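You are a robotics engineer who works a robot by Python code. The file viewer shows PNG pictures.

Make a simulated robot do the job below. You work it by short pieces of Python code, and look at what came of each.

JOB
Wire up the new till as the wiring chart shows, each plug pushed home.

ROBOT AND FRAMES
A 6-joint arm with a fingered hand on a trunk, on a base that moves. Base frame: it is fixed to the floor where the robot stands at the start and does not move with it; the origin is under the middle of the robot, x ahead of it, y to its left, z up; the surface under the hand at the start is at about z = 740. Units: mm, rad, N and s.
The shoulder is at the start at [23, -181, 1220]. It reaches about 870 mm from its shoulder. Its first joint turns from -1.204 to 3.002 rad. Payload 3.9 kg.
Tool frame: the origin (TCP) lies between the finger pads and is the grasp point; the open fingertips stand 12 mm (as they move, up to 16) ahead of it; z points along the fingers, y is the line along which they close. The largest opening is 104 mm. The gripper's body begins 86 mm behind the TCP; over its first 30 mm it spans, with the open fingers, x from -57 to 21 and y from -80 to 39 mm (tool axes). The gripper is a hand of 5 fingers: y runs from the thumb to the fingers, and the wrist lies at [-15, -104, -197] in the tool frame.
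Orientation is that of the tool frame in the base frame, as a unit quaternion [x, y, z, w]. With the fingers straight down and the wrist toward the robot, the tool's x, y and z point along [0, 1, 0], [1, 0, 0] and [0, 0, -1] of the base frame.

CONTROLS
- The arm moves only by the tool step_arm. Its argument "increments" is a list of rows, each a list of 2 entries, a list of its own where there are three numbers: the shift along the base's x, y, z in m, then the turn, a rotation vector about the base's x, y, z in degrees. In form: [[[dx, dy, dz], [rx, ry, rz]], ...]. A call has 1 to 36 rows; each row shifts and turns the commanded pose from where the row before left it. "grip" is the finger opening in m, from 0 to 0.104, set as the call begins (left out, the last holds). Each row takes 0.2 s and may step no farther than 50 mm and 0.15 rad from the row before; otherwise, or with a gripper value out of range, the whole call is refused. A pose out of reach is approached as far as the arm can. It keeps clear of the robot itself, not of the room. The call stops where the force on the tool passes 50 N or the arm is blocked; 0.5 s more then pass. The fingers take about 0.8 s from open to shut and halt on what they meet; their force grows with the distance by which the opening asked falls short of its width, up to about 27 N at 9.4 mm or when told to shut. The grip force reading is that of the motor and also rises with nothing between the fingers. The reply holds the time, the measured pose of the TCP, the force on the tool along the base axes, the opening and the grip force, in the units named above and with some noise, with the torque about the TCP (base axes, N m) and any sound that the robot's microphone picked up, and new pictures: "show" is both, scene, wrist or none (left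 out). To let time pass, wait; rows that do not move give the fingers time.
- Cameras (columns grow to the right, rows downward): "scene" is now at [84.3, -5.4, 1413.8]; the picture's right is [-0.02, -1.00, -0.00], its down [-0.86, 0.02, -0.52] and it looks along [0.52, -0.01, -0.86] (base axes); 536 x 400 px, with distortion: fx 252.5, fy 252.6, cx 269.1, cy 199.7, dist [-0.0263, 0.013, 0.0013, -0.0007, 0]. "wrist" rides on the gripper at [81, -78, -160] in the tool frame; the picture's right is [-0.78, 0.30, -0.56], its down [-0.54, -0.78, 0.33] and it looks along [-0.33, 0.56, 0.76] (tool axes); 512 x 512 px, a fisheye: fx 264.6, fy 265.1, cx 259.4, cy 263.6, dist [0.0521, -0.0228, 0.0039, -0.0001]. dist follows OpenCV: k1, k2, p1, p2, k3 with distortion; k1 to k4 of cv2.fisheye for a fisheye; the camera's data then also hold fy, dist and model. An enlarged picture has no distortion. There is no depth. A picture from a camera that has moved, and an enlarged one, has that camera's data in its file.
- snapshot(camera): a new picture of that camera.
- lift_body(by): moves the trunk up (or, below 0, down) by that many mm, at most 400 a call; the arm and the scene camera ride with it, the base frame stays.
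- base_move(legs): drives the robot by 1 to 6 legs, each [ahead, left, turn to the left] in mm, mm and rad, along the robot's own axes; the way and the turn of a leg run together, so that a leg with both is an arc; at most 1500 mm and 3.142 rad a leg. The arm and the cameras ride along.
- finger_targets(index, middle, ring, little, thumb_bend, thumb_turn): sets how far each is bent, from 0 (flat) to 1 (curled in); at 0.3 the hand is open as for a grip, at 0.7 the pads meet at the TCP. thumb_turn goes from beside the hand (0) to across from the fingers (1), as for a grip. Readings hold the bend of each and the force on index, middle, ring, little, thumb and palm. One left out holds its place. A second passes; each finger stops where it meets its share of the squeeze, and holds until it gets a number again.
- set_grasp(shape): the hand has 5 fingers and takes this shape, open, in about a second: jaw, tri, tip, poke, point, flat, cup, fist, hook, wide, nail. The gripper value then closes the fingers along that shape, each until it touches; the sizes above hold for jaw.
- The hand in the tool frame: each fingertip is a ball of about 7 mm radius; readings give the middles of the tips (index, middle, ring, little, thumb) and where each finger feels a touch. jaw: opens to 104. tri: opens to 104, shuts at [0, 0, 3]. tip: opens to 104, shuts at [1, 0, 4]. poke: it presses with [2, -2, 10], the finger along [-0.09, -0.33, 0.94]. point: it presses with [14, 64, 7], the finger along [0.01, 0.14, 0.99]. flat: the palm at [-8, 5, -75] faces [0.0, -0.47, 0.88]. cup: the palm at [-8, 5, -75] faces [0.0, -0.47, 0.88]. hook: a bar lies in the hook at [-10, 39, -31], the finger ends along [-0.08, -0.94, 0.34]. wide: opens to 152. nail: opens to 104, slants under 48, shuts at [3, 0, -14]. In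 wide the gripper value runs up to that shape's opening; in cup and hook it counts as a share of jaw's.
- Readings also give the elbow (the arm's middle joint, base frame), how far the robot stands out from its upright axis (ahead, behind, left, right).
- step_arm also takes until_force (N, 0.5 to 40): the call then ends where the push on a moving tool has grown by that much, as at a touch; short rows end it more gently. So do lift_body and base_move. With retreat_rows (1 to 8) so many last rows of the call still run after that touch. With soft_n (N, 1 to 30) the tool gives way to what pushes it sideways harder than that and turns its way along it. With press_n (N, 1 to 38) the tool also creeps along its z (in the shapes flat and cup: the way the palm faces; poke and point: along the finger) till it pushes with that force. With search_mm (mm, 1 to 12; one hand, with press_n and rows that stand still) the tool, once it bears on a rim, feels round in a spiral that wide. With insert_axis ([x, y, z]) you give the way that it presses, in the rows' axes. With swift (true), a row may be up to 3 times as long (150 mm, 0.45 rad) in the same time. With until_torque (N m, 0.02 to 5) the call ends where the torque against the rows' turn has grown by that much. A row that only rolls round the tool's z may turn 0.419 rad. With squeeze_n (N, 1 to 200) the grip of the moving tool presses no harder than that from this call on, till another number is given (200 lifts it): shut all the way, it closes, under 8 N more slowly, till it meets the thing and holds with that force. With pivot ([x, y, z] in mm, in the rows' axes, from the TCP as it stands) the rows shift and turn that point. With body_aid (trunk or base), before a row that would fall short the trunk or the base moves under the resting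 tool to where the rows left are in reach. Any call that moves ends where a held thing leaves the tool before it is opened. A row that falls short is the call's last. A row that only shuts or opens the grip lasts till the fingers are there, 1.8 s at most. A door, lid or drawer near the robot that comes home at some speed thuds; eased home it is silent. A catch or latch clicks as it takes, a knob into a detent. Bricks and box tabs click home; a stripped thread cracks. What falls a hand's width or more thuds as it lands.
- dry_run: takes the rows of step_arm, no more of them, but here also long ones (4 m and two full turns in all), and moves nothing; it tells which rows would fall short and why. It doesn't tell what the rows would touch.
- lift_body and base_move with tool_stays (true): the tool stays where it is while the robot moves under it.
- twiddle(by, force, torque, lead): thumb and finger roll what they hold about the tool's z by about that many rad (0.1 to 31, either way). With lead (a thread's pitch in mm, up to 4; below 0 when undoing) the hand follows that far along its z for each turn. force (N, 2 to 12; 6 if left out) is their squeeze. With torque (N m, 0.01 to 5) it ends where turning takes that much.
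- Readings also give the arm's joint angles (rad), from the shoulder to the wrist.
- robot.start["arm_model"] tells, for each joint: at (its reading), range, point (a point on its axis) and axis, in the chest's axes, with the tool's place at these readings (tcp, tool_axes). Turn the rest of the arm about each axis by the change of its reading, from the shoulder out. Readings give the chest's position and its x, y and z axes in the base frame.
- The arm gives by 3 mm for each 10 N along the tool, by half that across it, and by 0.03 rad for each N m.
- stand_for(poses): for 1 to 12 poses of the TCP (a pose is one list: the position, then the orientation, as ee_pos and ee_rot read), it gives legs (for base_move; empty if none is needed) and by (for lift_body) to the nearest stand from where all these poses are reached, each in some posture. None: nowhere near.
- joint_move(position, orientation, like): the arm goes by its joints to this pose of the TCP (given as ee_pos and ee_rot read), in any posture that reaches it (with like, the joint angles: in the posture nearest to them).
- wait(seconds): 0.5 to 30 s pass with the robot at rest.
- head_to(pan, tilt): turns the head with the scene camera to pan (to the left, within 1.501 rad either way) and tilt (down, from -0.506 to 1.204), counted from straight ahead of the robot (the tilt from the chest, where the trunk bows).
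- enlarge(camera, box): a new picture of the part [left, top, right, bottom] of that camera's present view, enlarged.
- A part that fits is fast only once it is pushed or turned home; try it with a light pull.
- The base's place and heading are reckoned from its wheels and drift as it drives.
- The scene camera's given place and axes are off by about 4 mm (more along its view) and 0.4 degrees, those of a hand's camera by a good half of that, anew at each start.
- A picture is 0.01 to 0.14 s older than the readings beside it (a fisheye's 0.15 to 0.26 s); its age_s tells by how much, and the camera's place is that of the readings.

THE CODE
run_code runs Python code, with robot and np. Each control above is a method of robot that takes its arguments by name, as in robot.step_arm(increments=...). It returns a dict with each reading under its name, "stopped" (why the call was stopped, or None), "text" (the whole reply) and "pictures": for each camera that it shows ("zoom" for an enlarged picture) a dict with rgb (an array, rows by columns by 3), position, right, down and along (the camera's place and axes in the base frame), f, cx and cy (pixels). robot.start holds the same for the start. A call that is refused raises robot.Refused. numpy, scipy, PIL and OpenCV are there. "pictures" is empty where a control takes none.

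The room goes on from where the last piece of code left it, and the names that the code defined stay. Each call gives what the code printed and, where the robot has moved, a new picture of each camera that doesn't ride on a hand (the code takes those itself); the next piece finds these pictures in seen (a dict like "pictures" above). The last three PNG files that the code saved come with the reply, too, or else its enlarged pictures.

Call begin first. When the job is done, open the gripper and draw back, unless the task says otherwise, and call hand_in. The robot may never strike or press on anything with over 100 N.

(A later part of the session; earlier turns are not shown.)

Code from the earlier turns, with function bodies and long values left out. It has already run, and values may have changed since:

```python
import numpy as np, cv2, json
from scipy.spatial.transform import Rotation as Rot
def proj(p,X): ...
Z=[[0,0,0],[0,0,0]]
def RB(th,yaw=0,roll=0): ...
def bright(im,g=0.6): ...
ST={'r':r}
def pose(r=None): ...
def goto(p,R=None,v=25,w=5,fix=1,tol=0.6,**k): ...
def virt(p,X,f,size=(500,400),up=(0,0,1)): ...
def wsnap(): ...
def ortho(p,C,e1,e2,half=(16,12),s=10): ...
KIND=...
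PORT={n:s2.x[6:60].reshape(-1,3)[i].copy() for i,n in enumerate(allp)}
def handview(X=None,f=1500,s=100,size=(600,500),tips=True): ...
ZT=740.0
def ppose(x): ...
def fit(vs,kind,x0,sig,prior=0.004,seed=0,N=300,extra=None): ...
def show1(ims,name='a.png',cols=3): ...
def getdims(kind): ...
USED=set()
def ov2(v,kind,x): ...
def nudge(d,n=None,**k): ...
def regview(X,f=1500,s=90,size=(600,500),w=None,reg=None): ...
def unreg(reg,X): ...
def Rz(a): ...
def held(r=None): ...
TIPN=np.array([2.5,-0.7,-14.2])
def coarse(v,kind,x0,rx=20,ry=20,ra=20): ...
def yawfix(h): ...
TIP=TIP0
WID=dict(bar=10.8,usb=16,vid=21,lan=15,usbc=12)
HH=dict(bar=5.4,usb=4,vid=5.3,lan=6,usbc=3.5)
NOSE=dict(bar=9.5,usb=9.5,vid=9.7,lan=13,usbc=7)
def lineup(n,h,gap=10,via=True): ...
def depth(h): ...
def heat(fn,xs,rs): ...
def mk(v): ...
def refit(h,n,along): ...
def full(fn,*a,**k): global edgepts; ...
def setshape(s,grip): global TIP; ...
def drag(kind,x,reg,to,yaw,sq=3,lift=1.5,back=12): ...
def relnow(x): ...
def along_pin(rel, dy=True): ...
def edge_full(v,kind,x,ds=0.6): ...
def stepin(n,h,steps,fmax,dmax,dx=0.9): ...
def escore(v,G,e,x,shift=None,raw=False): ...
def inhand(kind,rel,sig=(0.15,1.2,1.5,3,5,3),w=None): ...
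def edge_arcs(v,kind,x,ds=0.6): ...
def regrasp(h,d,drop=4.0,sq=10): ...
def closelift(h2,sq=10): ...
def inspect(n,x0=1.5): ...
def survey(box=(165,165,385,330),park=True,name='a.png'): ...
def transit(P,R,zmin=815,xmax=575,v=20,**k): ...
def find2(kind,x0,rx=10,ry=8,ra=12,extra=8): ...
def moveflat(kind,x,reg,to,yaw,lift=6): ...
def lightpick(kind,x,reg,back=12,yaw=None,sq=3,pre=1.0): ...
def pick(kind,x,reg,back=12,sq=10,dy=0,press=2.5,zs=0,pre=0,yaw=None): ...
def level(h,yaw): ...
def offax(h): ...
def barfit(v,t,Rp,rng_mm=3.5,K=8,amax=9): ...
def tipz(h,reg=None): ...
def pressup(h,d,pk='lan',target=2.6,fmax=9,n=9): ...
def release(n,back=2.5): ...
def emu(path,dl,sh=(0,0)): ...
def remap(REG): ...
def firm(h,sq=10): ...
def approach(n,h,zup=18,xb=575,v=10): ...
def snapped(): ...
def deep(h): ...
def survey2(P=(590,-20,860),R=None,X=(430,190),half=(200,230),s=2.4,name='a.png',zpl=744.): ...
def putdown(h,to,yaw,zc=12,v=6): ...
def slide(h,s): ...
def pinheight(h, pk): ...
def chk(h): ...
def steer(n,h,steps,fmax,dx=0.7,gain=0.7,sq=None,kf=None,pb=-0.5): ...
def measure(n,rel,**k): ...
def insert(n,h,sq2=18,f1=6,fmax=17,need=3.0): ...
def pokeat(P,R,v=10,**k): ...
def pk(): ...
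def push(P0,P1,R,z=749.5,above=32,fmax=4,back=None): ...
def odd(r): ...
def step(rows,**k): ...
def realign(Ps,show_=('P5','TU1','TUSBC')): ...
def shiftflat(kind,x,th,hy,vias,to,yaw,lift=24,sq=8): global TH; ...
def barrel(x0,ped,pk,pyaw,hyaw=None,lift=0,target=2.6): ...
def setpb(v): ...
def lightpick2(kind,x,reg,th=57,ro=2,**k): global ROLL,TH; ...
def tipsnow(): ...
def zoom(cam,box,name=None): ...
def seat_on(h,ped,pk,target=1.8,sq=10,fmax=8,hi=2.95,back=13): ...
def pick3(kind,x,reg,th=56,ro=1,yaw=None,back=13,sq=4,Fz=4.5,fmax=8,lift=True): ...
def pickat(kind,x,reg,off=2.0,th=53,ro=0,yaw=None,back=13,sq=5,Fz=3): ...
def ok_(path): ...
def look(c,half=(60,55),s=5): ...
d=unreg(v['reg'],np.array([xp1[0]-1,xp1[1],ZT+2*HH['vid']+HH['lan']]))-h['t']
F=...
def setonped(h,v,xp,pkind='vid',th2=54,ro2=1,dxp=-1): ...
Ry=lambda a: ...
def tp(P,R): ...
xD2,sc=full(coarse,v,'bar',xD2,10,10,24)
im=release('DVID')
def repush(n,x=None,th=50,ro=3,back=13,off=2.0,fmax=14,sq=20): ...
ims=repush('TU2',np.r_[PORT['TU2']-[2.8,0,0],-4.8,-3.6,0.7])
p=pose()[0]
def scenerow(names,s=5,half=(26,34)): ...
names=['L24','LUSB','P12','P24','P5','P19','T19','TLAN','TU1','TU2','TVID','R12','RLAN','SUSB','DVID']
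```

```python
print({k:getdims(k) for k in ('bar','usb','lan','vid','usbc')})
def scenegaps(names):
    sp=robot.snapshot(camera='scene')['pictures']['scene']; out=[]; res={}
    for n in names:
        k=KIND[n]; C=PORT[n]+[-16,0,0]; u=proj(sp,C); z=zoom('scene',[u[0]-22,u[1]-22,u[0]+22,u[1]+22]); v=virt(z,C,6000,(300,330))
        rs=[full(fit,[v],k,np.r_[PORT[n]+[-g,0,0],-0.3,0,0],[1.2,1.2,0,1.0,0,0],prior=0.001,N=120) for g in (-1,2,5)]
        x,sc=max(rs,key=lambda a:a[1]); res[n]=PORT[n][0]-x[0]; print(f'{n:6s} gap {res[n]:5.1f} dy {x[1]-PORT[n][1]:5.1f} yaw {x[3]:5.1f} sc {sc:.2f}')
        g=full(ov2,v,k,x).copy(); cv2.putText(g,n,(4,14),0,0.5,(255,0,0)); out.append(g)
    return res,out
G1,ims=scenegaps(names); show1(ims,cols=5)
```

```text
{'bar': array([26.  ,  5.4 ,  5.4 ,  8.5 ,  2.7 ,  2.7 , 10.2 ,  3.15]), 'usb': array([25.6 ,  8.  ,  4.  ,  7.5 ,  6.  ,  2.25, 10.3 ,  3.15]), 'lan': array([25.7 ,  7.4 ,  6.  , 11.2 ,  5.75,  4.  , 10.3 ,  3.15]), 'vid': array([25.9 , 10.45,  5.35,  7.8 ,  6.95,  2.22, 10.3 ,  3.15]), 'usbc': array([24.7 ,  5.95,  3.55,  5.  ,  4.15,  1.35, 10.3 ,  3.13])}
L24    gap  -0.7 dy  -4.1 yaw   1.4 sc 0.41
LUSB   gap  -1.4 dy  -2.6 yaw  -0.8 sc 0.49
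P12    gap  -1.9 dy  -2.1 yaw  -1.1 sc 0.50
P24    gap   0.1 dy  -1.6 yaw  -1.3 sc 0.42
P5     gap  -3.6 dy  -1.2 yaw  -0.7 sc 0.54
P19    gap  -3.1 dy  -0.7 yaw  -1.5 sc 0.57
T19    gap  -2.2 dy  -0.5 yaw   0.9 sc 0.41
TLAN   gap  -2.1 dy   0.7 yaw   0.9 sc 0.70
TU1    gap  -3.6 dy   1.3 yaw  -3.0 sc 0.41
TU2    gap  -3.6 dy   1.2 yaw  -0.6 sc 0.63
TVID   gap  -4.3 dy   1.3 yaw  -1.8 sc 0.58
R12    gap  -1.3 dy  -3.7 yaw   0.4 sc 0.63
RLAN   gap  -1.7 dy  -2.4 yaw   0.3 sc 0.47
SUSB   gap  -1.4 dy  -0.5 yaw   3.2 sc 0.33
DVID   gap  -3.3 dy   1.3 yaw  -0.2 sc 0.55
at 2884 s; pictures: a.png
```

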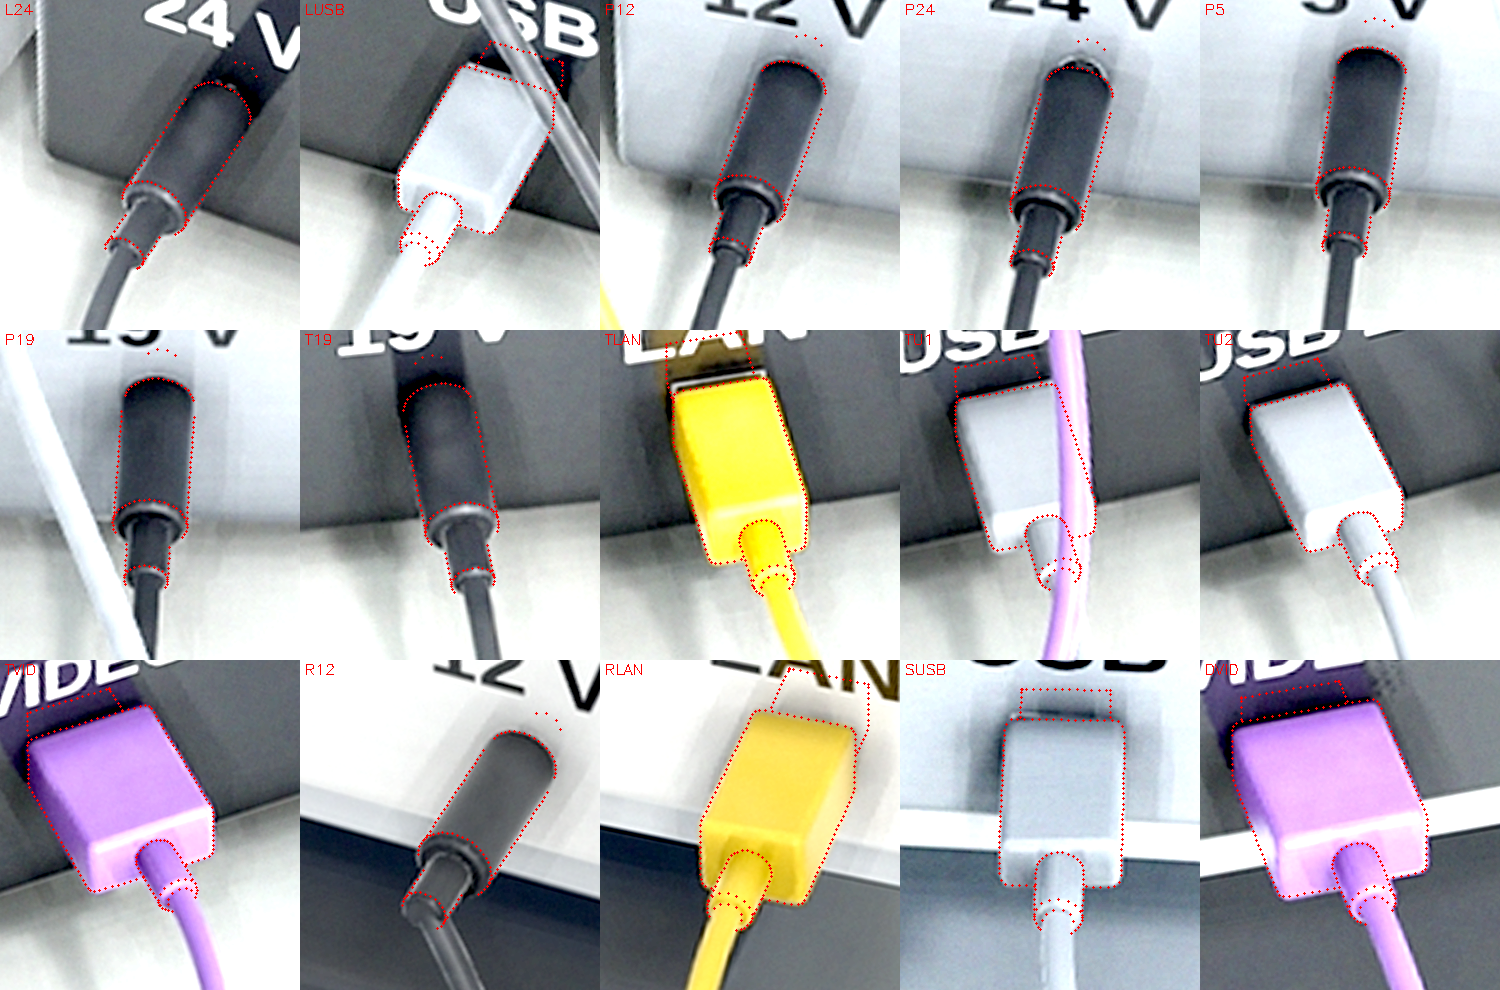

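```python
R=RB(30,0,4); goto(np.array([578,-298,800.])-R@TIP,R,fix=0,grip=0.019); ST['r']=robot.wait(seconds=0.5)
v=regview([580,-300,744],f=1200,s=140,size=(600,500)); xo1,sc=coarse(v,'usbc',np.array([591,-293,743.5,4,0,0]),8,8,12); print(xo1,sc)
xo2,sc=coarse(v,'usbc',np.array([595,-334,743.5,1,0,0]),8,8,12); print(xo2,sc); ims=[ov2(v,'usbc',xo1)]; vo=v
goto([500,-255,805],None,fix=0)
x,v2,im=find2('bar',xD2[[0,1,3]]); ims+=im
h=pick3('bar',x,v2['reg'],th=57,ro=1,yaw=x[3]+3,back=13,sq=4)
def cage(h,xp,reg,pkind,off=1.8,ro=-3):
    kind=h['kind']; zt=ZT+2*HH[pkind]+HH[kind]; t,Rp=ppose(xp); tg=np.r_[(t+Rp@[1,0,0])[:2],zt]; R=Rz(xp[3]-h['x'][3])@h['R0']; rel=h['rel']
    nudge([0,0,12],n=3); P=unreg(reg,tg)-R@rel[0]; goto(P+[-25,0,9],R,v=12,w=4,fix=0); goto(P+[0,0,7],R,v=8,fix=0); ST['r']=robot.wait(seconds=0.5); assert held(),'lost'
    h=inhand(kind,rel); depth(h); v=regview(tg-[12,0,4],f=1900,s=80,size=(500,420)); xq,sc=fit([v],pkind,xp,[0.3,1.2,0,1,0,0],prior=0.004); print(' ped',xq,round(sc,2)); ims=[ov2(v,pkind,xq)]
    if sc<0.3 or abs(xq[1]-xp[1])>3: xq=xp
    t,Rp=ppose(xq); d=unreg(v['reg'],np.r_[(t+Rp@[-12,0,0])[:2],zt])-(h['t']+h['R']@[-13,0,0]); print(' d',d); assert np.abs(d[:2]).max()<8
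    nudge([d[0],d[1],d[2]+2.5],n=3)
    for i in range(8):
        r=step([[[0,0,-0.001],[0,0,0]],Z,Z,Z]); F=r['mean force']
        if F[2]>1.0: break
    print(' touch',i,F); step([Z]*4,grip=0.0150); ST['r']=robot.wait(seconds=0.5)
    a,b=tipsnow(); print(' tips',a,b,'axis z',zt); x=np.r_[(t+Rp@[1,0,0])[:2],zt,xq[3],0,0]
    v=regview(x[:3]-[15,0,0],f=2400,s=64,size=(500,420)); x,sc=fit([v],'bar',x,[1,1.5,0.6,4,1,0],prior=0.002); print(' bar',x,round(sc,2)); ims.append(ov2(v,'bar',x))
    return x,v,ims
x,v2,im=cage(h,xo1,vo['reg'],'usbc'); show1(ims+im,cols=2)
```

```text
[ 592.73 -291.93  743.5     2.54    0.     -0.  ] 0.6172849154220377
[ 595.83 -333.2   743.5     2.23    0.     -0.  ] 0.6106593843026894
 find [ 499.58 -261.94  745.4   -16.66   -0.      0.  ] 0.57 [ 0.55 -0.09  0.4 ]
no landmarks
 find2 [ 498.42 -261.41  746.39  -16.59    0.      0.  ] 0.5
no landmarks
no landmarks
 down: tips z 8.3 9.5 (table 8.8) off [2.22 1.6 ] F [-0.75 -1.18  5.44] ff [4.7, 0.1, 0.1, 0.0, 1.1, 0.0]
no landmarks
 tips at -15.1 along, off axis [0.35 1.22 4.  ] ypr [-14.     0.59  -0.24] sc 0.57 d 23.3
  ff [1.8, 0.1, 0.0, 0.0, 1.7, 0.0]
 tips at -15.3 along, off axis [0.02 1.18 4.43] ypr [ 1.45  0.62 -0.72] sc 0.48 d 22.0
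no landmarks
 ped [ 591.26 -293.4   743.5     2.18    0.     -0.  ] 0.46
 d [-0.58 -2.49 -6.92]
 touch 3 [0.12, 0.29, 2.1]
no landmarks
 tips [ 577.04 -277.88  754.7 ] [ 577.71 -308.2   755.72] axis z 752.4
no landmarks
 bar [ 592.35 -291.26  752.09   -5.03    0.03    0.  ] 0.4
at 2914 s; pictures: scene, a.png
```

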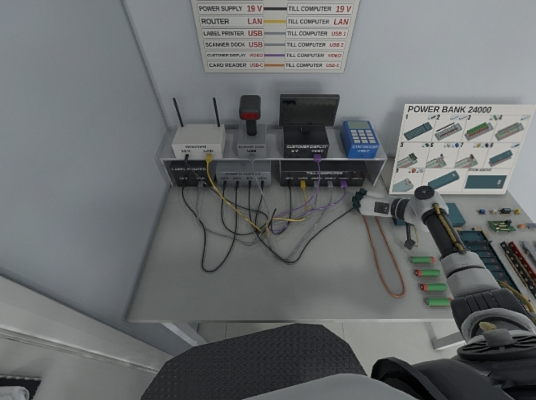

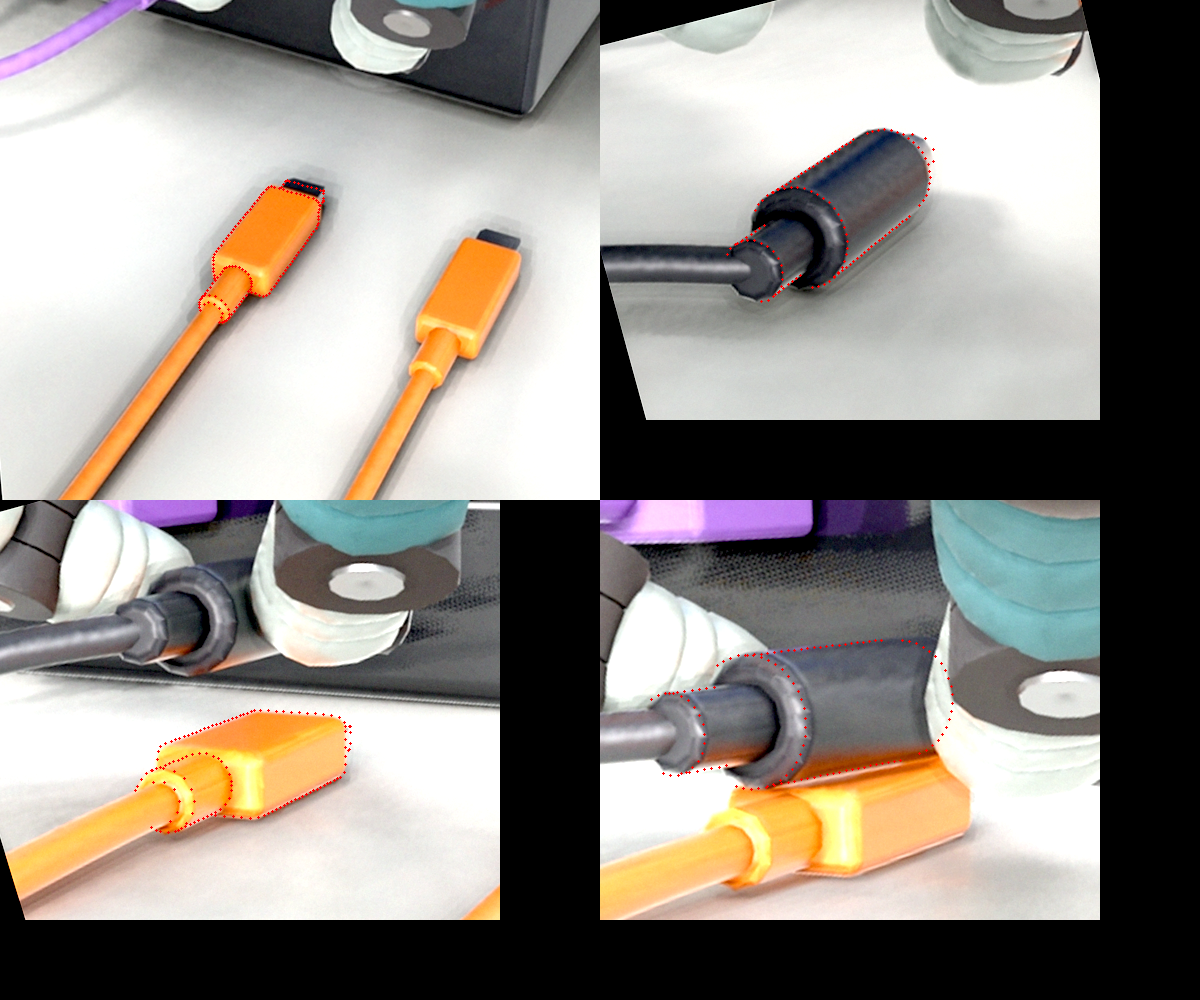

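```python
t,Rp=ppose(x); C0=t+Rp@[-13.5,0,0]+[0,0,1.6]
for i in range(4):
    a,b=tipsnow(); e=C0-(a+b)/2
    if abs(e[2])<0.45 and abs(e[1])<1.2: break
    nudge([np.clip(e[0],-1,1)*(abs(e[0])>1),np.clip(e[1],-1.2,1.2)*(abs(e[1])>0.8),np.clip(e[2],-1.2,1)*(abs(e[2])>0.45)])
print(e,ST['r']['mean force'])
r=step([Z]*4,grip=0.0,squeeze_n=5); rel=along_pin(relnow(x)); r=step([[[0,0,0.003],[0,0,0]]]*2+[Z]*2); assert held()
h=inhand('bar',rel); depth(h); print(r['finger forces']); ims=[h['im']]
if 0.3<offax(h)<3.0:
    h=firm(h,10); ims.append(h['im']); ST['r']=robot.wait(seconds=2); h=chk(h)
show1(ims)
```

```text
no landmarks
no landmarks
no landmarks
no landmarks
[0.46 0.35 0.37] [0.12, -0.05, 0.15]
no landmarks
 tips at -14.2 along, off axis [-0.01 -0.07  0.7 ] ypr [-4.96 -0.24 -0.06] sc 0.45 d 22.5
[4.5, 0.1, 0.1, 0.1, 4.6, 0.0]
 tips at -14.2 along, off axis [0.04 0.51 0.34] ypr [-4.31 -0.55 -0.07] sc 0.49 d 21.3
  ff [4.8, 0.0, 0.0, 0.1, 4.8, 0.1]
 tips at -14.2 along, off axis [0.02 0.25 0.46] ypr [-4.6  -0.4  -0.07] sc 0.48 d 21.3
   F [0.29, -0.22, 0.08] 4.7 [574.8, -288.0, 765.0]
at 2925 s; pictures: scene, a.png
```

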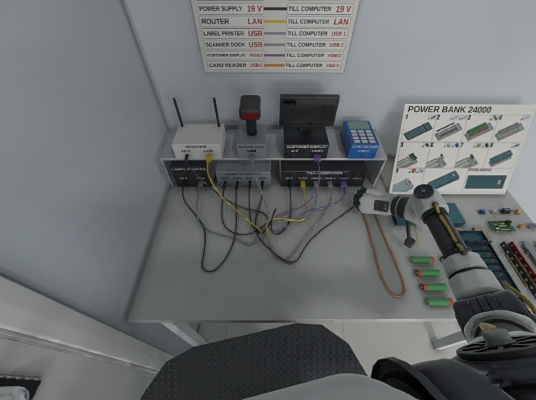

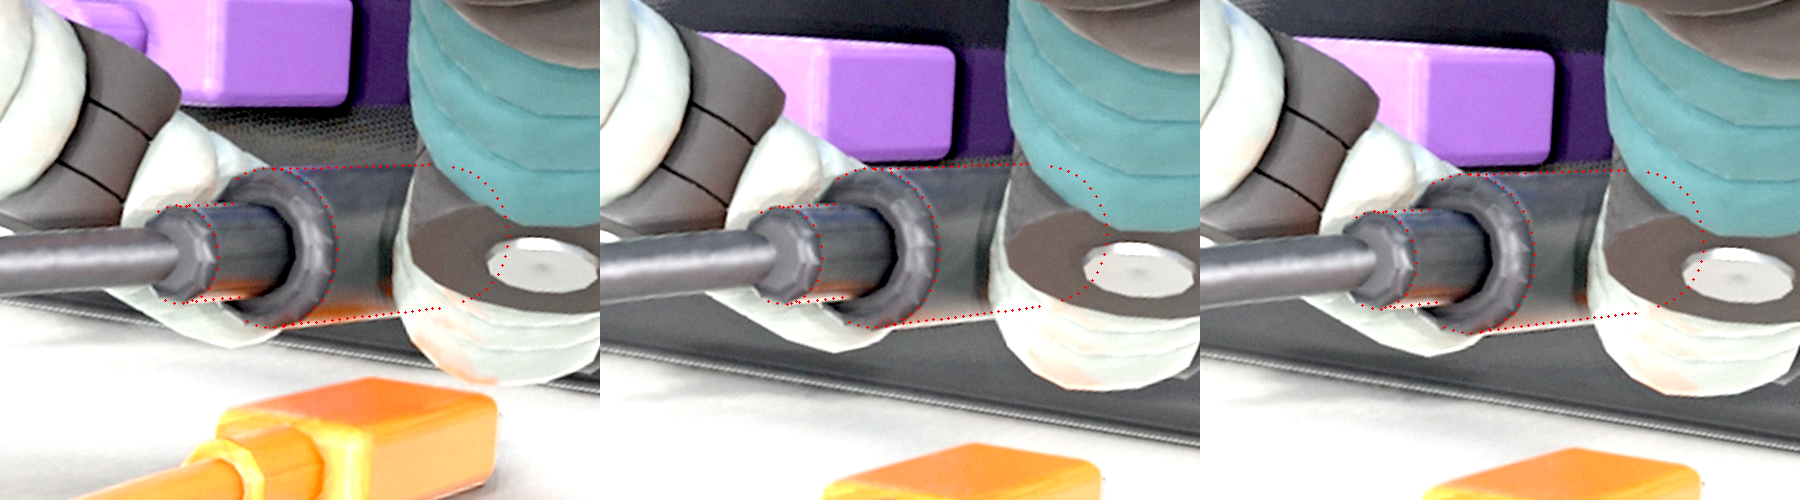

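```python
ims=[]; n='D5'
def good(h): return -0.6<offax(h)<3.4 and h['sc']>0.3
R=Rz(3)@Ry(2)@h['R0']; goto([575,-275,805],R,v=12,fix=0,grip=0,squeeze_n=12); h=chk(h)
if good(h):
    goto([585,-235,900],R,v=15,fix=0); h=chk(h)
    if good(h):
        goto([588,-200,928],R,v=15,fix=0); goto([592,-66,928],R,v=18,fix=0)
        R=yawfix(h); P=PORT[n]-[16,0,0]-R@(h['rel'][0]+h['rel'][1]@[NOSE['bar'],0,0]); goto(P,R,v=12,fix=0)
        h=measure(n,h['rel']); depth(h); ims.append(h['im'])
        h=lineup(n,h,gap=6); depth(h); ims.append(h['im'])
        if np.abs(h['x'][3:5]).max()>2: h=lineup(n,h,gap=5); depth(h); ims.append(h['im'])
        thn=50-Rot.from_matrix(pose()[1]@RB(50,0,4).T).as_rotvec(degrees=True)[1]; print('theta',thn)
        if good(h) and np.abs(h['x'][3:5]).max()<3.5 and thn>38:
            h,im,ok=insert(n,h,sq2=18); ims+=im[-2:]; print(ok)
show1(ims[-6:])
```

```text
tips at -14.1 along, off axis [0.07 0.84 0.92] ypr [-4.3   0.46 -0.16] sc 0.51 d 22.3
   F [-0.19, -0.05, -0.41] 4.9 [576.2, -275.4, 805.1]
 tips at -14.1 along, off axis [0.02 0.19 1.05] ypr [-1.57  0.7  -0.56] sc 0.5 d 22.3
   F [-0.15, 0.33, -0.28] 5.0 [586.3, -235.4, 900.1]
 D5: err=[17.1  1.8 -3.7] ypr=[-2.1 -0.6 -0.3] sc=0.44 deep=-13.2 tips at -14.1 along, off axis [0.02 0.8  0.81] ypr [-2.09 -0.57 -0.32] sc 0.44 d 22.3
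[614.6, -61.7, 895.8] None [-0.03, -0.03, 0.01] 4.1 5.6 [4.9, 0.0, 0.0, 0.0, 5.0, 0.1] [1.1, 10.6, 3.8] [-1.0, -11.7, 2.9] [[-0.3, 4.5, 2.3], None, None, None, [-0.1, -6.1, 4.3]] None
 D5: err=[ 5.6  1.2 -2.8] ypr=[ 0.1  0.  -0.7] sc=0.46 deep=-3.1 tips at -14.1 along, off axis [-0.    0.72  0.83] ypr [ 0.05  0.   -0.67] sc 0.46 d 22.3
theta 55.29995103202873
 centred [1.56 0.2  0.34] 4
 D5: err=[1.6 0.  0.4] ypr=[ 0.2 -0.  -0.5] sc=0.48 deep=-1.7
 D5: err=[ 1.3 -0.1 -0.9] ypr=[ 0.  -0.1 -0.6] sc=0.48 deep=-1.1   F [-0.03, 0.09, -0.15] [0.01, -0.01, 0.01] [4.9, 0.1, 0.0, 0.0, 5.0, 0.0] 
 D5: err=[ 0.3 -0.4  0. ] ypr=[-0.1 -0.2 -0.5] sc=0.48 deep=-0.8   F [-0.29, 0.19, -0.08] [0.01, 0.0, 0.0] [4.9, 0.0, 0.0, 0.1, 5.0, 0.0] 
 D5: err=[ 0.3 -0.2  0. ] ypr=[-0.1 -0.1 -0.5] sc=0.47 deep=-0.7   F [0.18, 0.17, -0.34] [-0.01, 0.01, 0.01] [4.8, 0.0, 0.0, 0.0, 5.1, 0.0] 
 D5: err=[-1.3 -0.3  0.1] ypr=[-0.1 -0.3 -0.5] sc=0.47 deep=0.8   F [0.2, -0.18, 0.03] [0.02, 0.05, 0.0] [4.8, 0.1, 0.0, 0.0, 5.0, 0.1] 
 D5: err=[-1.5  1.2 -0.8] ypr=[-2.  -2.  -0.6] sc=0.48 deep=3.4   F [-0.61, -0.25, -0.03] [-0.01, 0.02, -0.01] [4.8, 0.0, 0.0, 0.0, 5.4, 0.1] 
 D5: err=[-2.3 -0.7 -0.4] ypr=[-2.1 -1.6 -0.6] sc=0.45 deep=1.5   F [-1.28, -0.77, -0.46] [0.0, 0.02, -0.01] [4.7, 0.0, 0.0, 0.1, 5.6, 0.0] 
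 D5: err=[-3.  -0.9 -0.4] ypr=[ 0.4 -2.9 -0.6] sc=0.45 deep=1.8   F [-1.21, -0.44, 0.05] [-0.02, 0.0, -0.02] [5.1, 0.0, 0.0, 0.1, 6.1, 0.0] 
 D5: err=[-3.7  1.  -0.6] ypr=[-2.6  1.5 -0.5] sc=0.44 deep=5.3   F [-2.04, -0.63, -0.27] 10.8 12.1 off -0.9
 D5: err=[-4.   0.8 -0.4] ypr=[-1.6 -0.7 -0.4] sc=0.45 deep=5.2   F [-2.83, -0.46, -0.18] 11.0 11.7 off -0.7
 D5: err=[-4.   0.9 -0.4] ypr=[-1.6 -0.8 -0.4] sc=0.45 deep=5.4   F [-2.84, -0.33, -0.1] 11.1 11.9 off -0.8
 D5: err=[-4.9  0.3 -0.8] ypr=[ 0.1 -1.7 -0.4] sc=0.47 deep=5.5   F [-3.73, -0.65, -0.22] 11.2 11.8 off -1.1
 D5: err=[-5.2  1.2  0.1] ypr=[-0.8  0.5 -0.4] sc=0.46 deep=6.9   F [-4.54, -0.18, -0.18] 11.5 11.9 off -0.7
 D5: err=[-5.2  1.1  0. ] ypr=[-0.4  0.7 -0.4] sc=0.46 deep=6.7   F [-4.8, -0.27, -0.43] 11.5 11.7 off -0.8
 D5: err=[-6.1 -0.8 -0.4] ypr=[ 1.7 -1.7 -0.4] sc=0.47 deep=5.1   F [-5.45, -0.95, -0.65] 11.4 12.1 off -0.9
 D5: err=[-6.5  0.4 -0.6] ypr=[-0.8 -1.8 -0.3] sc=0.46 deep=7.3   F [-6.67, -1.15, -0.43] 11.5 12.4 off -1.0
 deep 6.746445494547785
 D5: err=[-7.1  0.9  0. ] ypr=[ 1.3  0.8 -0.4] sc=0.45 deep=8.4   F [-6.69, -1.23, -1.24] 18.1 19.1 off -0.5
 D5: err=[-7.2  0.8  0. ] ypr=[ 1.4  0.6 -0.4] sc=0.46 deep=8.3   F [-7.1, -1.21, -0.68] 18.3 19.1 off -0.2
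 D5: err=[-7.5  0.8  0.1] ypr=[ 1.1 -0.  -0.4] sc=0.45 deep=8.6   F [-8.84, -1.42, -0.31] 18.6 19.1 off -0.1
 D5: err=[-8.7 -1.5  0.5] ypr=[ 3.1 -1.9 -0.3] sc=0.44 deep=6.5   F [-8.84, -1.95, -0.5] 17.8 20.1 off -0.6
 D5: err=[-9.   0.2 -0.1] ypr=[ 0.4 -3.3 -0.3] sc=0.45 deep=9.2   F [-9.01, -1.95, 0.3] 17.8 19.1 off -0.9
 D5: err=[-9.4 -0.1 -0.2] ypr=[ 0.9 -3.4 -0.2] sc=0.45 deep=9.3   F [-10.5, -0.71, -0.89] 18.4 17.7 off -1.1
 D5: err=[-12.3  -2.2   5.1] ypr=[ 2.1 -0.6 -0.4] sc=0.35 deep=7.8   F [-6.12, 0.85, -4.86] 0.6 0.1 off -0.5
False
at 2965 s; pictures: scene, a.png
```

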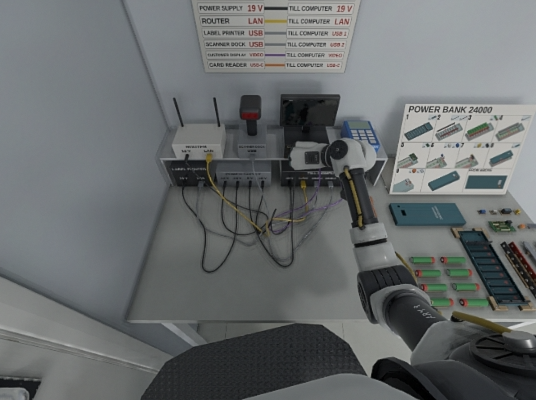

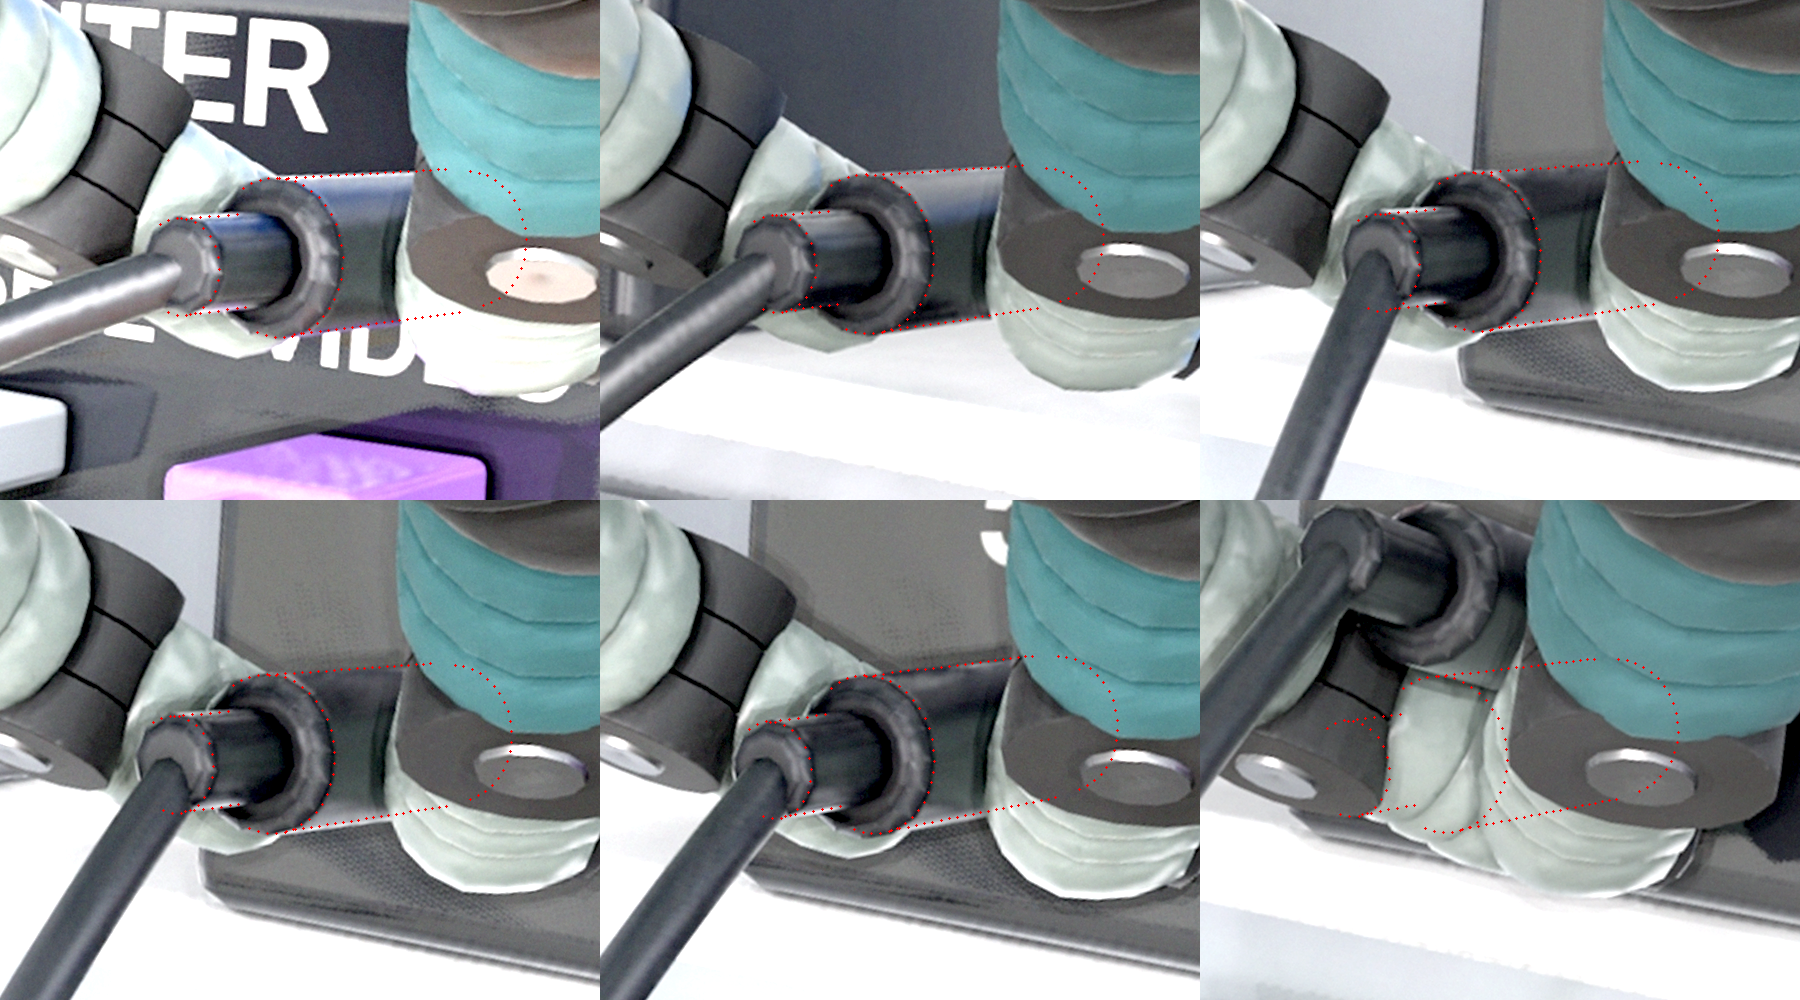

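```python
r=step([Z]*4,grip=0.019); print(r['mean force'],r['finger forces']); nudge([-2,0,0]); ST['r']=robot.wait(seconds=0.5)
v=regview(PORT['D5']-[16,0,0],f=2000,s=80); a,b=tipsnow(); print(a-PORT['D5'],b-PORT['D5'],ST['r']['mean force'])
rs=[fit([v],'bar',np.r_[PORT['D5']+[-g,0,dz],0,pt,0],[1.5,0.7,0.7,3,4,0],prior=0.001,N=120) for g,dz,pt in ((1,0,0),(4,0,0),(3,1,10),(3,0,-8))]
x,sc=max(rs,key=lambda a:a[1]); print(PORT['D5']-x[:3],x[3:],sc)
show1([ov2(v,'bar',x),bright(wsnap()['rgb'])])
```

```text
[-3.45, 0.87, -0.69] [0.1, 0.1, 0.1, 0.0, 5.7, 0.0]
[-15.31  14.04  -0.75] [-10.29 -19.69  -0.01] [-6.64, -0.97, -1.75]
[ 5.04  1.25 -0.89] [-0.33  4.82 -0.  ] 0.5218351923559484
at 2969 s; pictures: scene, a.png
```

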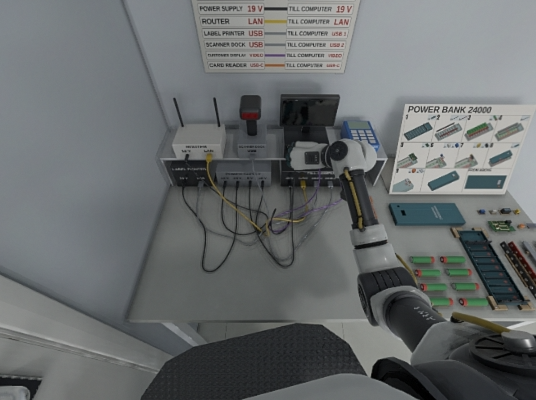

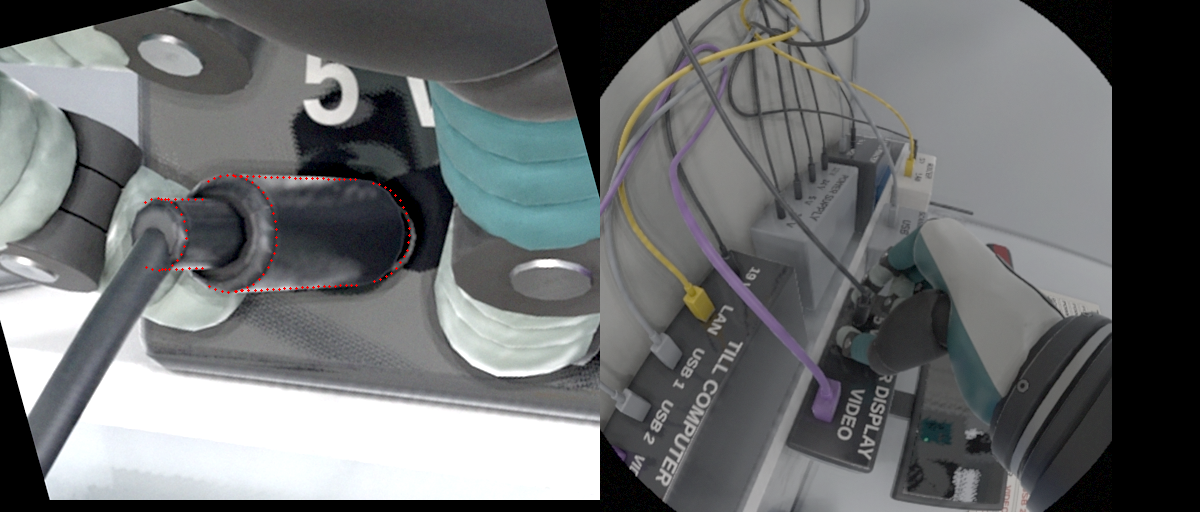

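```python
n='D5'
def regrip_push(n,x,off=2.0,back=15,sq=12,sq2=18,fmax=14.5,steps=14):
    t,Rp=ppose(x); C0=t+Rp@[-back,0,0]+[0,0,off]
    for i in range(6):
        a,b=tipsnow(); e=C0-(a+b)/2
        if abs(e[2])<0.5 and abs(e[1])<0.7 and abs(e[0])<1.2: break
        r=nudge(np.clip(e,-5,5)*(np.abs(e)>[1.2,0.7,0.5]),until_force=4)
    print(' tips err',e,ST['r']['mean force']); ST['snap']=False
    r=step([Z]*4,grip=0.0,squeeze_n=sq); rel=along_pin(relnow(x)); h=measure(n,rel); print(ST['r']['mean force'],offax(h))
    h,im=steer(n,h,steps,fmax,dx=0.9,sq=sq2); print(' snap',ST['snap']); return h,im
nudge([-6,1,2.5],n=3)
h,im=regrip_push(n,x); show1([im[0],im[-1]])
```

```text
tips err [0.36 0.43 0.34] [0.03, 0.28, -0.16]
 D5: err=[-4.1  0.1 -0.6] ypr=[3.9 3.3 0.4] sc=0.46 deep=4.5[0.49, -0.19, 0.01] 2.11357968919747
 D5: err=[-4.4  1.3 -1. ] ypr=[0.7 1.1 0.1] sc=0.47 deep=6.6   F [-0.04, -1.02, 0.09] 16.3 17.1 off 2.3
 D5: err=[-4.5  1.5 -0.9] ypr=[0.2 1.2 0.1] sc=0.46 deep=6.9   F [-0.63, -1.1, -0.06] 16.4 17.2 off 2.5
 D5: err=[-5.2  1.3 -1. ] ypr=[-0.6 -0.2  0.2] sc=0.47 deep=7.3   F [-2.64, -0.74, 0.51] 16.8 17.4 off 1.9
 D5: err=[-5.4  1.  -0.7] ypr=[-0.2  0.9  0.3] sc=0.49 deep=7.1   F [-4.05, -0.04, 0.15] 17.1 17.0 off 2.2
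 D5: err=[-5.6  1.  -0.8] ypr=[-1.   0.2  0.3] sc=0.48 deep=7.3   F [-5.22, -0.21, 0.38] 16.9 17.3 off 2.2
 D5: err=[-5.9  1.  -1. ] ypr=[-1.   0.8  0.3] sc=0.49 deep=7.6   F [-6.69, -0.13, -0.01] 17.4 17.2 off 1.8
 D5: err=[-6.2  1.2 -0.8] ypr=[-0.9  1.5  0.3] sc=0.48 deep=8.1   F [-8.75, -0.24, 0.33] 17.8 17.4 off 1.5
 D5: err=[-7.1  0.9 -0.5] ypr=[-0.8  1.2  0.4] sc=0.48 deep=8.5   F [-9.72, -0.1, 0.4] 18.2 17.5 off 1.8
 D5: err=[-7.7  0.7 -0.4] ypr=[-1.   0.2  0.4] sc=0.48 deep=8.8   F [-10.49, 0.46, 0.23] 19.2 18.7 off 1.1
 D5: err=[-7.7  1.3 -0.7] ypr=[-1.5 -0.7  0.3] sc=0.48 deep=9.7   F [-10.82, -0.2, 0.39] 19.4 18.9 off 1.0
 D5: err=[-8.1  0.9 -0.5] ypr=[-0.4 -0.7  0.3] sc=0.47 deep=9.5   F [-11.78, -0.31, -0.01] 19.4 18.8 off 2.3
   >> heard: snap
 D5: err=[-11.    0.8  -0.6] ypr=[ 0.2 -0.2  0.4] sc=0.49 deep=12.4   F [-8.29, 0.76, -0.13] 19.4 18.1 off 2.0
 snap True
at 2989 s; pictures: scene, a.png
```

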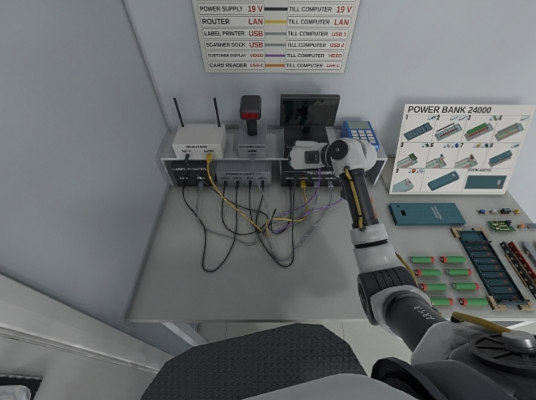

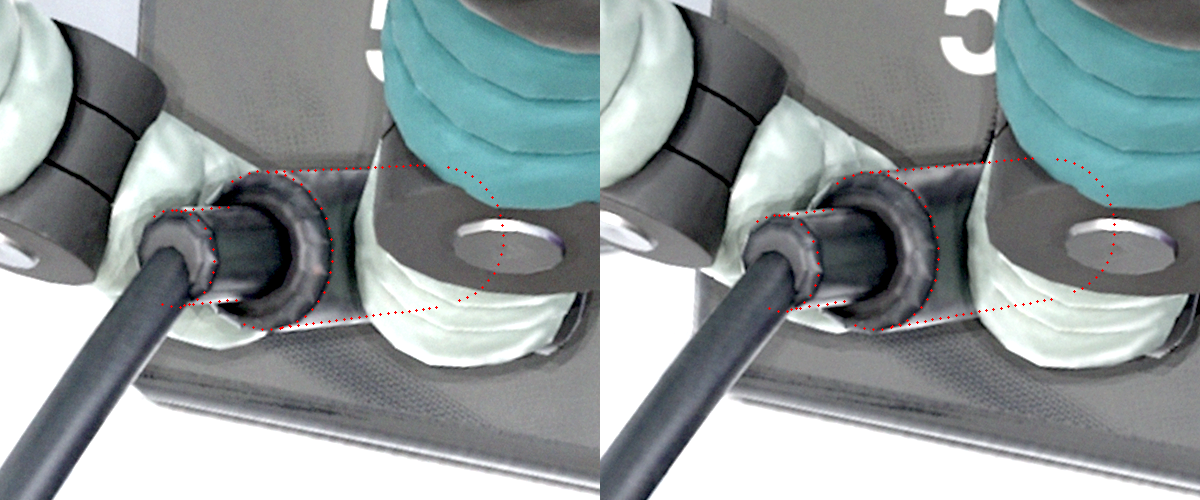

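```python
im=release('D5'); print(len(USED)); ims=[im]
p=pose()[0]; goto([600,p[1],935],None,fix=0,v=12); goto([585,-280,925],RB(40,0,2),fix=0,grip=0.019)
R=RB(30,0,4); goto(np.array([578,-298,800.])-R@TIP,R,fix=0,v=18,until_force=4); ST['r']=robot.wait(seconds=0.5)
v1=regview([580,-300,744],f=1400,s=120,size=(600,500)); xo1,sc=coarse(v1,'usbc',xo1,8,8,12); print(xo1,sc)
xo2,sc=coarse(v1,'usbc',xo2,6,6,8); print(xo2,sc)
def tablepick_c(x,v1,ro=0.5,back=13):
    t,Rp=ppose(x); C=t+Rp@[-back,0,0]; R=RB(52,x[3],1); goto(C+[-2,0,27]-R@TIP,R,fix=0,v=10); ST['r']=robot.wait(seconds=0.5)
    v2=regview(C,f=1900,s=75,size=(500,420)); x,sc=fit([v1,v2],'usbc',x,[1.2,1.2,0.3,2,0,0],prior=0.002); print(x,sc)
    h=pick3('usbc',x,v2['reg'],th=58,ro=ro,back=back,sq=6); return h,[ov2(v2,'usbc',x),h['im']]
try:
    h,im=tablepick_c(xo1,v1); ims+=im
    step([[[0,0,0.001],[0,0,0]]]*3,grip=0,squeeze_n=12); ST['r']=robot.wait(seconds=1.5); h=chk(h)
except Exception as e: print('fail',e); ims.append(handview()['rgb'])
show1(ims,cols=2)
```

```text
home F [-8.7, 0.42, 0.14]
 seated D5 gap [-1.61  0.34  0.17] [ 1.46 -0.12  0.  ] 0.43
16
[ 593.   -291.12  743.5     2.73    0.     -0.  ] 0.6346654566754005
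[ 596.2  -333.5   743.5     2.35    0.      0.  ] 0.6118956777615051
no landmarks
[ 592.6  -291.36  744.01    2.85    0.     -0.  ] 0.6400121391447968
no landmarks
no landmarks
 down: tips z 8.7 9.9 (table 8.7) off [0.18 1.56] F [0.17 0.39 6.27] ff [1.4, 0.1, 0.1, 0.0, 5.5, 0.0]
no landmarks
 tips at -13.1 along, off axis [0.03 0.8  5.46] ypr [ 3.19  0.81 -0.08] sc 0.45 d 22.4
  ff [3.9, 0.0, 0.0, 0.1, 3.9, 0.0]
 tips at -12.8 along, off axis [-0.03  1.09  5.99] ypr [ 1.76  0.03 -1.98] sc 0.55 d 21.2
   F [0.1, -0.54, 0.14] 6.0 [573.6, -290.1, 754.5]
at 3020 s; pictures: scene, a.png
```

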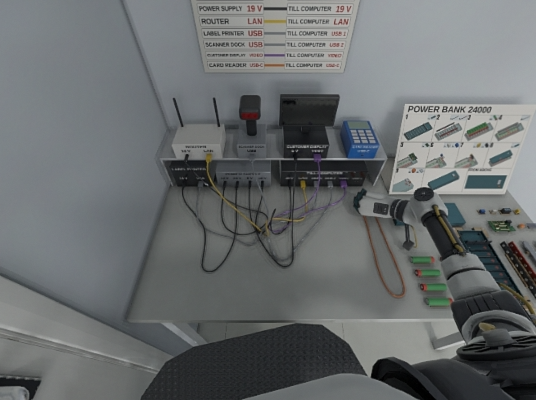

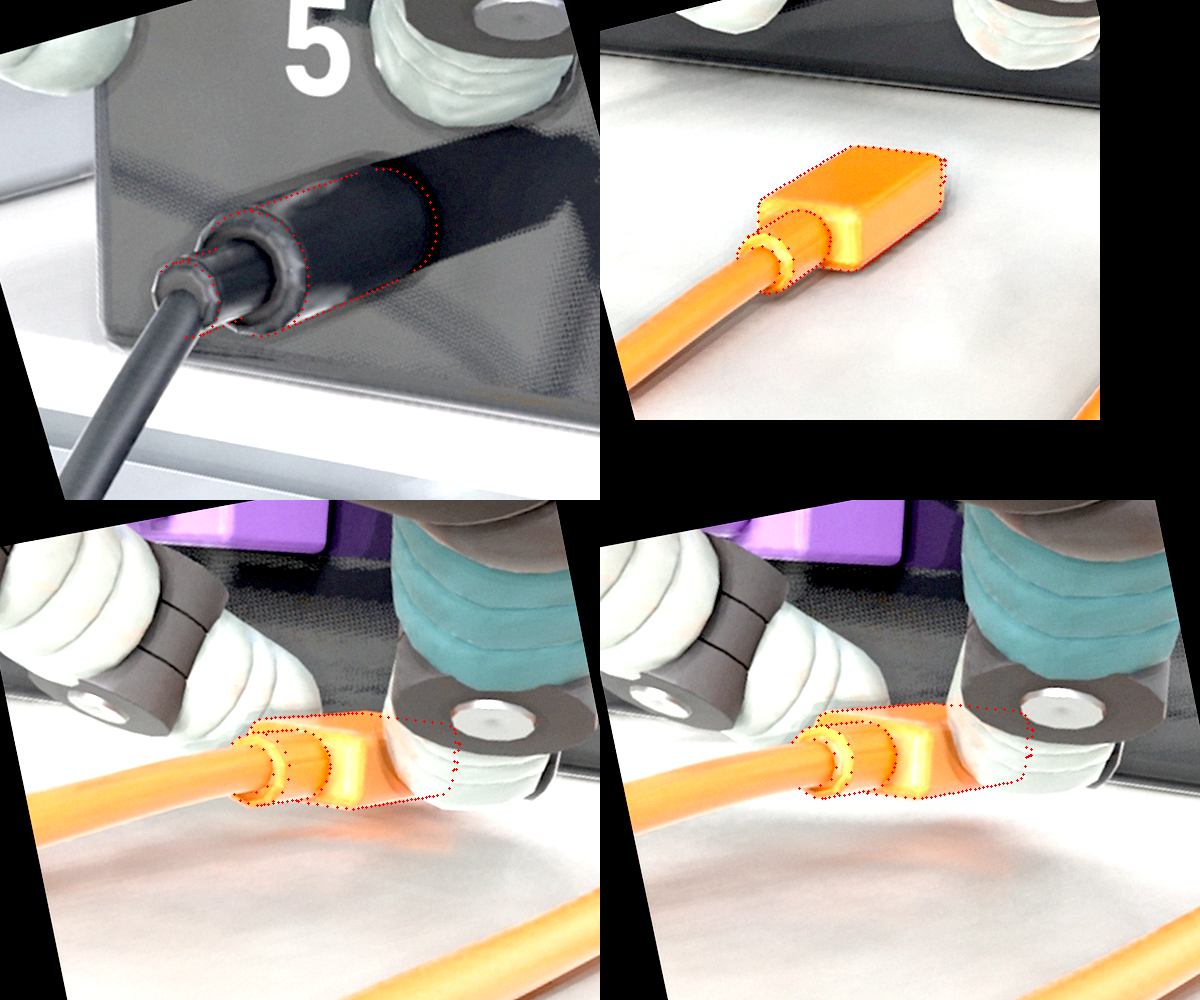

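```python
kind='usbc'; zt=ZT+3*HH[kind]+0.1; t,Rp=ppose(xo2); tg=np.r_[t[:2],zt]; R=Rz(xo2[3]-h['x'][3])@h['R0']; rel=h['rel']
nudge([0,0,12],n=3); P=unreg(v1['reg'],tg)-R@rel[0]; print(ok_([(P+[0,0,7],R)])); goto(P+[0,0,9],R,v=10,fix=0); ST['r']=robot.wait(seconds=0.5); assert held(),'lost'
h=inhand(kind,rel); depth(h); v=regview(tg-[12,0,4],f=1900,s=80,size=(500,420)); xq,sc=fit([v],kind,xo2,[0.5,1.2,0,1,0,0],prior=0.004); print(' ped',xq,round(sc,2)); ims=[ov2(v,kind,xq)]
if sc<0.3 or abs(xq[1]-xo2[1])>4: xq=xo2
t,Rp=ppose(xq); d=unreg(v['reg'],np.r_[(t+Rp@[-12,0,0])[:2],zt])-(h['t']+h['R']@[-12,0,0]); print(' d',d); assert np.abs(d[:2]).max()<8
nudge([d[0],d[1],d[2]+2.5],n=3)
for i in range(8):
    r=step([[[0,0,-0.001],[0,0,0]],Z,Z,Z]); F=r['mean force']
    if F[2]>1.0: break
print(' touch',i,F); step([Z]*4,grip=0.0165); ST['r']=robot.wait(seconds=0.5)
x=np.r_[t[:2],zt,xq[3],0,0]; v=regview(x[:3]-[15,0,0],f=2400,s=64,size=(500,420)); x,sc=fit([v],kind,x,[1,1.5,0.6,4,2,1],prior=0.002); print(' top',x,round(sc,2)); ims.append(ov2(v,kind,x)); show1(ims)
assert sc>0.33
t,Rp=ppose(x); C0=t+Rp@[-14,0,0]+[0,0,2.0]
for i in range(6):
    a,b=tipsnow(); e=C0-(a+b)/2
    if (abs(e[2])<0.45 and abs(e[1])<1.2) or ST['r']['mean force'][2]>2.5: break
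    nudge([np.clip(e[0],-1,1)*(abs(e[0])>1),np.clip(e[1],-1.2,1.2)*(abs(e[1])>0.8),np.clip(e[2],-1.3,1)*(abs(e[2])>0.45)])
print(e,ST['r']['mean force'])
r=step([Z]*4,grip=0.0,squeeze_n=7); rel=along_pin(relnow(x)); r=step([[[0,0,0.003],[0,0,0]]]*2+[Z]*2); assert held()
h=inhand(kind,rel); depth(h); ims.append(h['im'])
step([[[0,0,0.001],[0,0,0]]]*4,grip=0,squeeze_n=30); nudge([0,0,15],n=4); h=chk(h); show1(ims,cols=2)
```

```text
ok
Traceback (most recent call last):
  File "code287", line 2, in <module>
    nudge([0,0,12],n=3); P=unreg(v1['reg'],tg)-R@rel[0]; print(ok_([(P+[0,0,7],R)])); goto(P+[0,0,9],R,v=10,fix=0); ST['r']=robot.wait(seconds=0.5); assert held(),'lost'
                                                                                                                                                            ~~~~^^
AssertionError: lost
at 3024 s; pictures: scene
```

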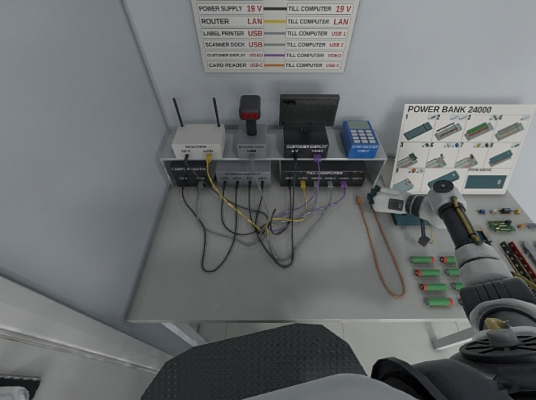

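```python
nudge([0,0,20]); R=RB(28,0,4); goto(np.array([578,-310,805.])-R@TIP,R,fix=0,v=15,grip=0.019); ST['r']=robot.wait(seconds=0.5)
v1=regview([580,-312,744],f=1300,s=130,size=(600,500)); xo1,sc=coarse(v1,'usbc',xo1,10,12,20); print(xo1,sc)
xo2,sc=coarse(v1,'usbc',xo2,6,6,8); print(xo2,sc)
print(TIPN)
show1([ov2(v1,'usbc',xo1)],name='b.png')
```

```text
[ 591.25 -292.63  743.5     0.69    0.     -0.  ] 0.6129772979253434
[ 596.36 -333.27  743.5     2.16    0.      0.  ] 0.5848998558016612
[  2.5  -0.7 -14.2]
at 3027 s; pictures: scene, b.png
```

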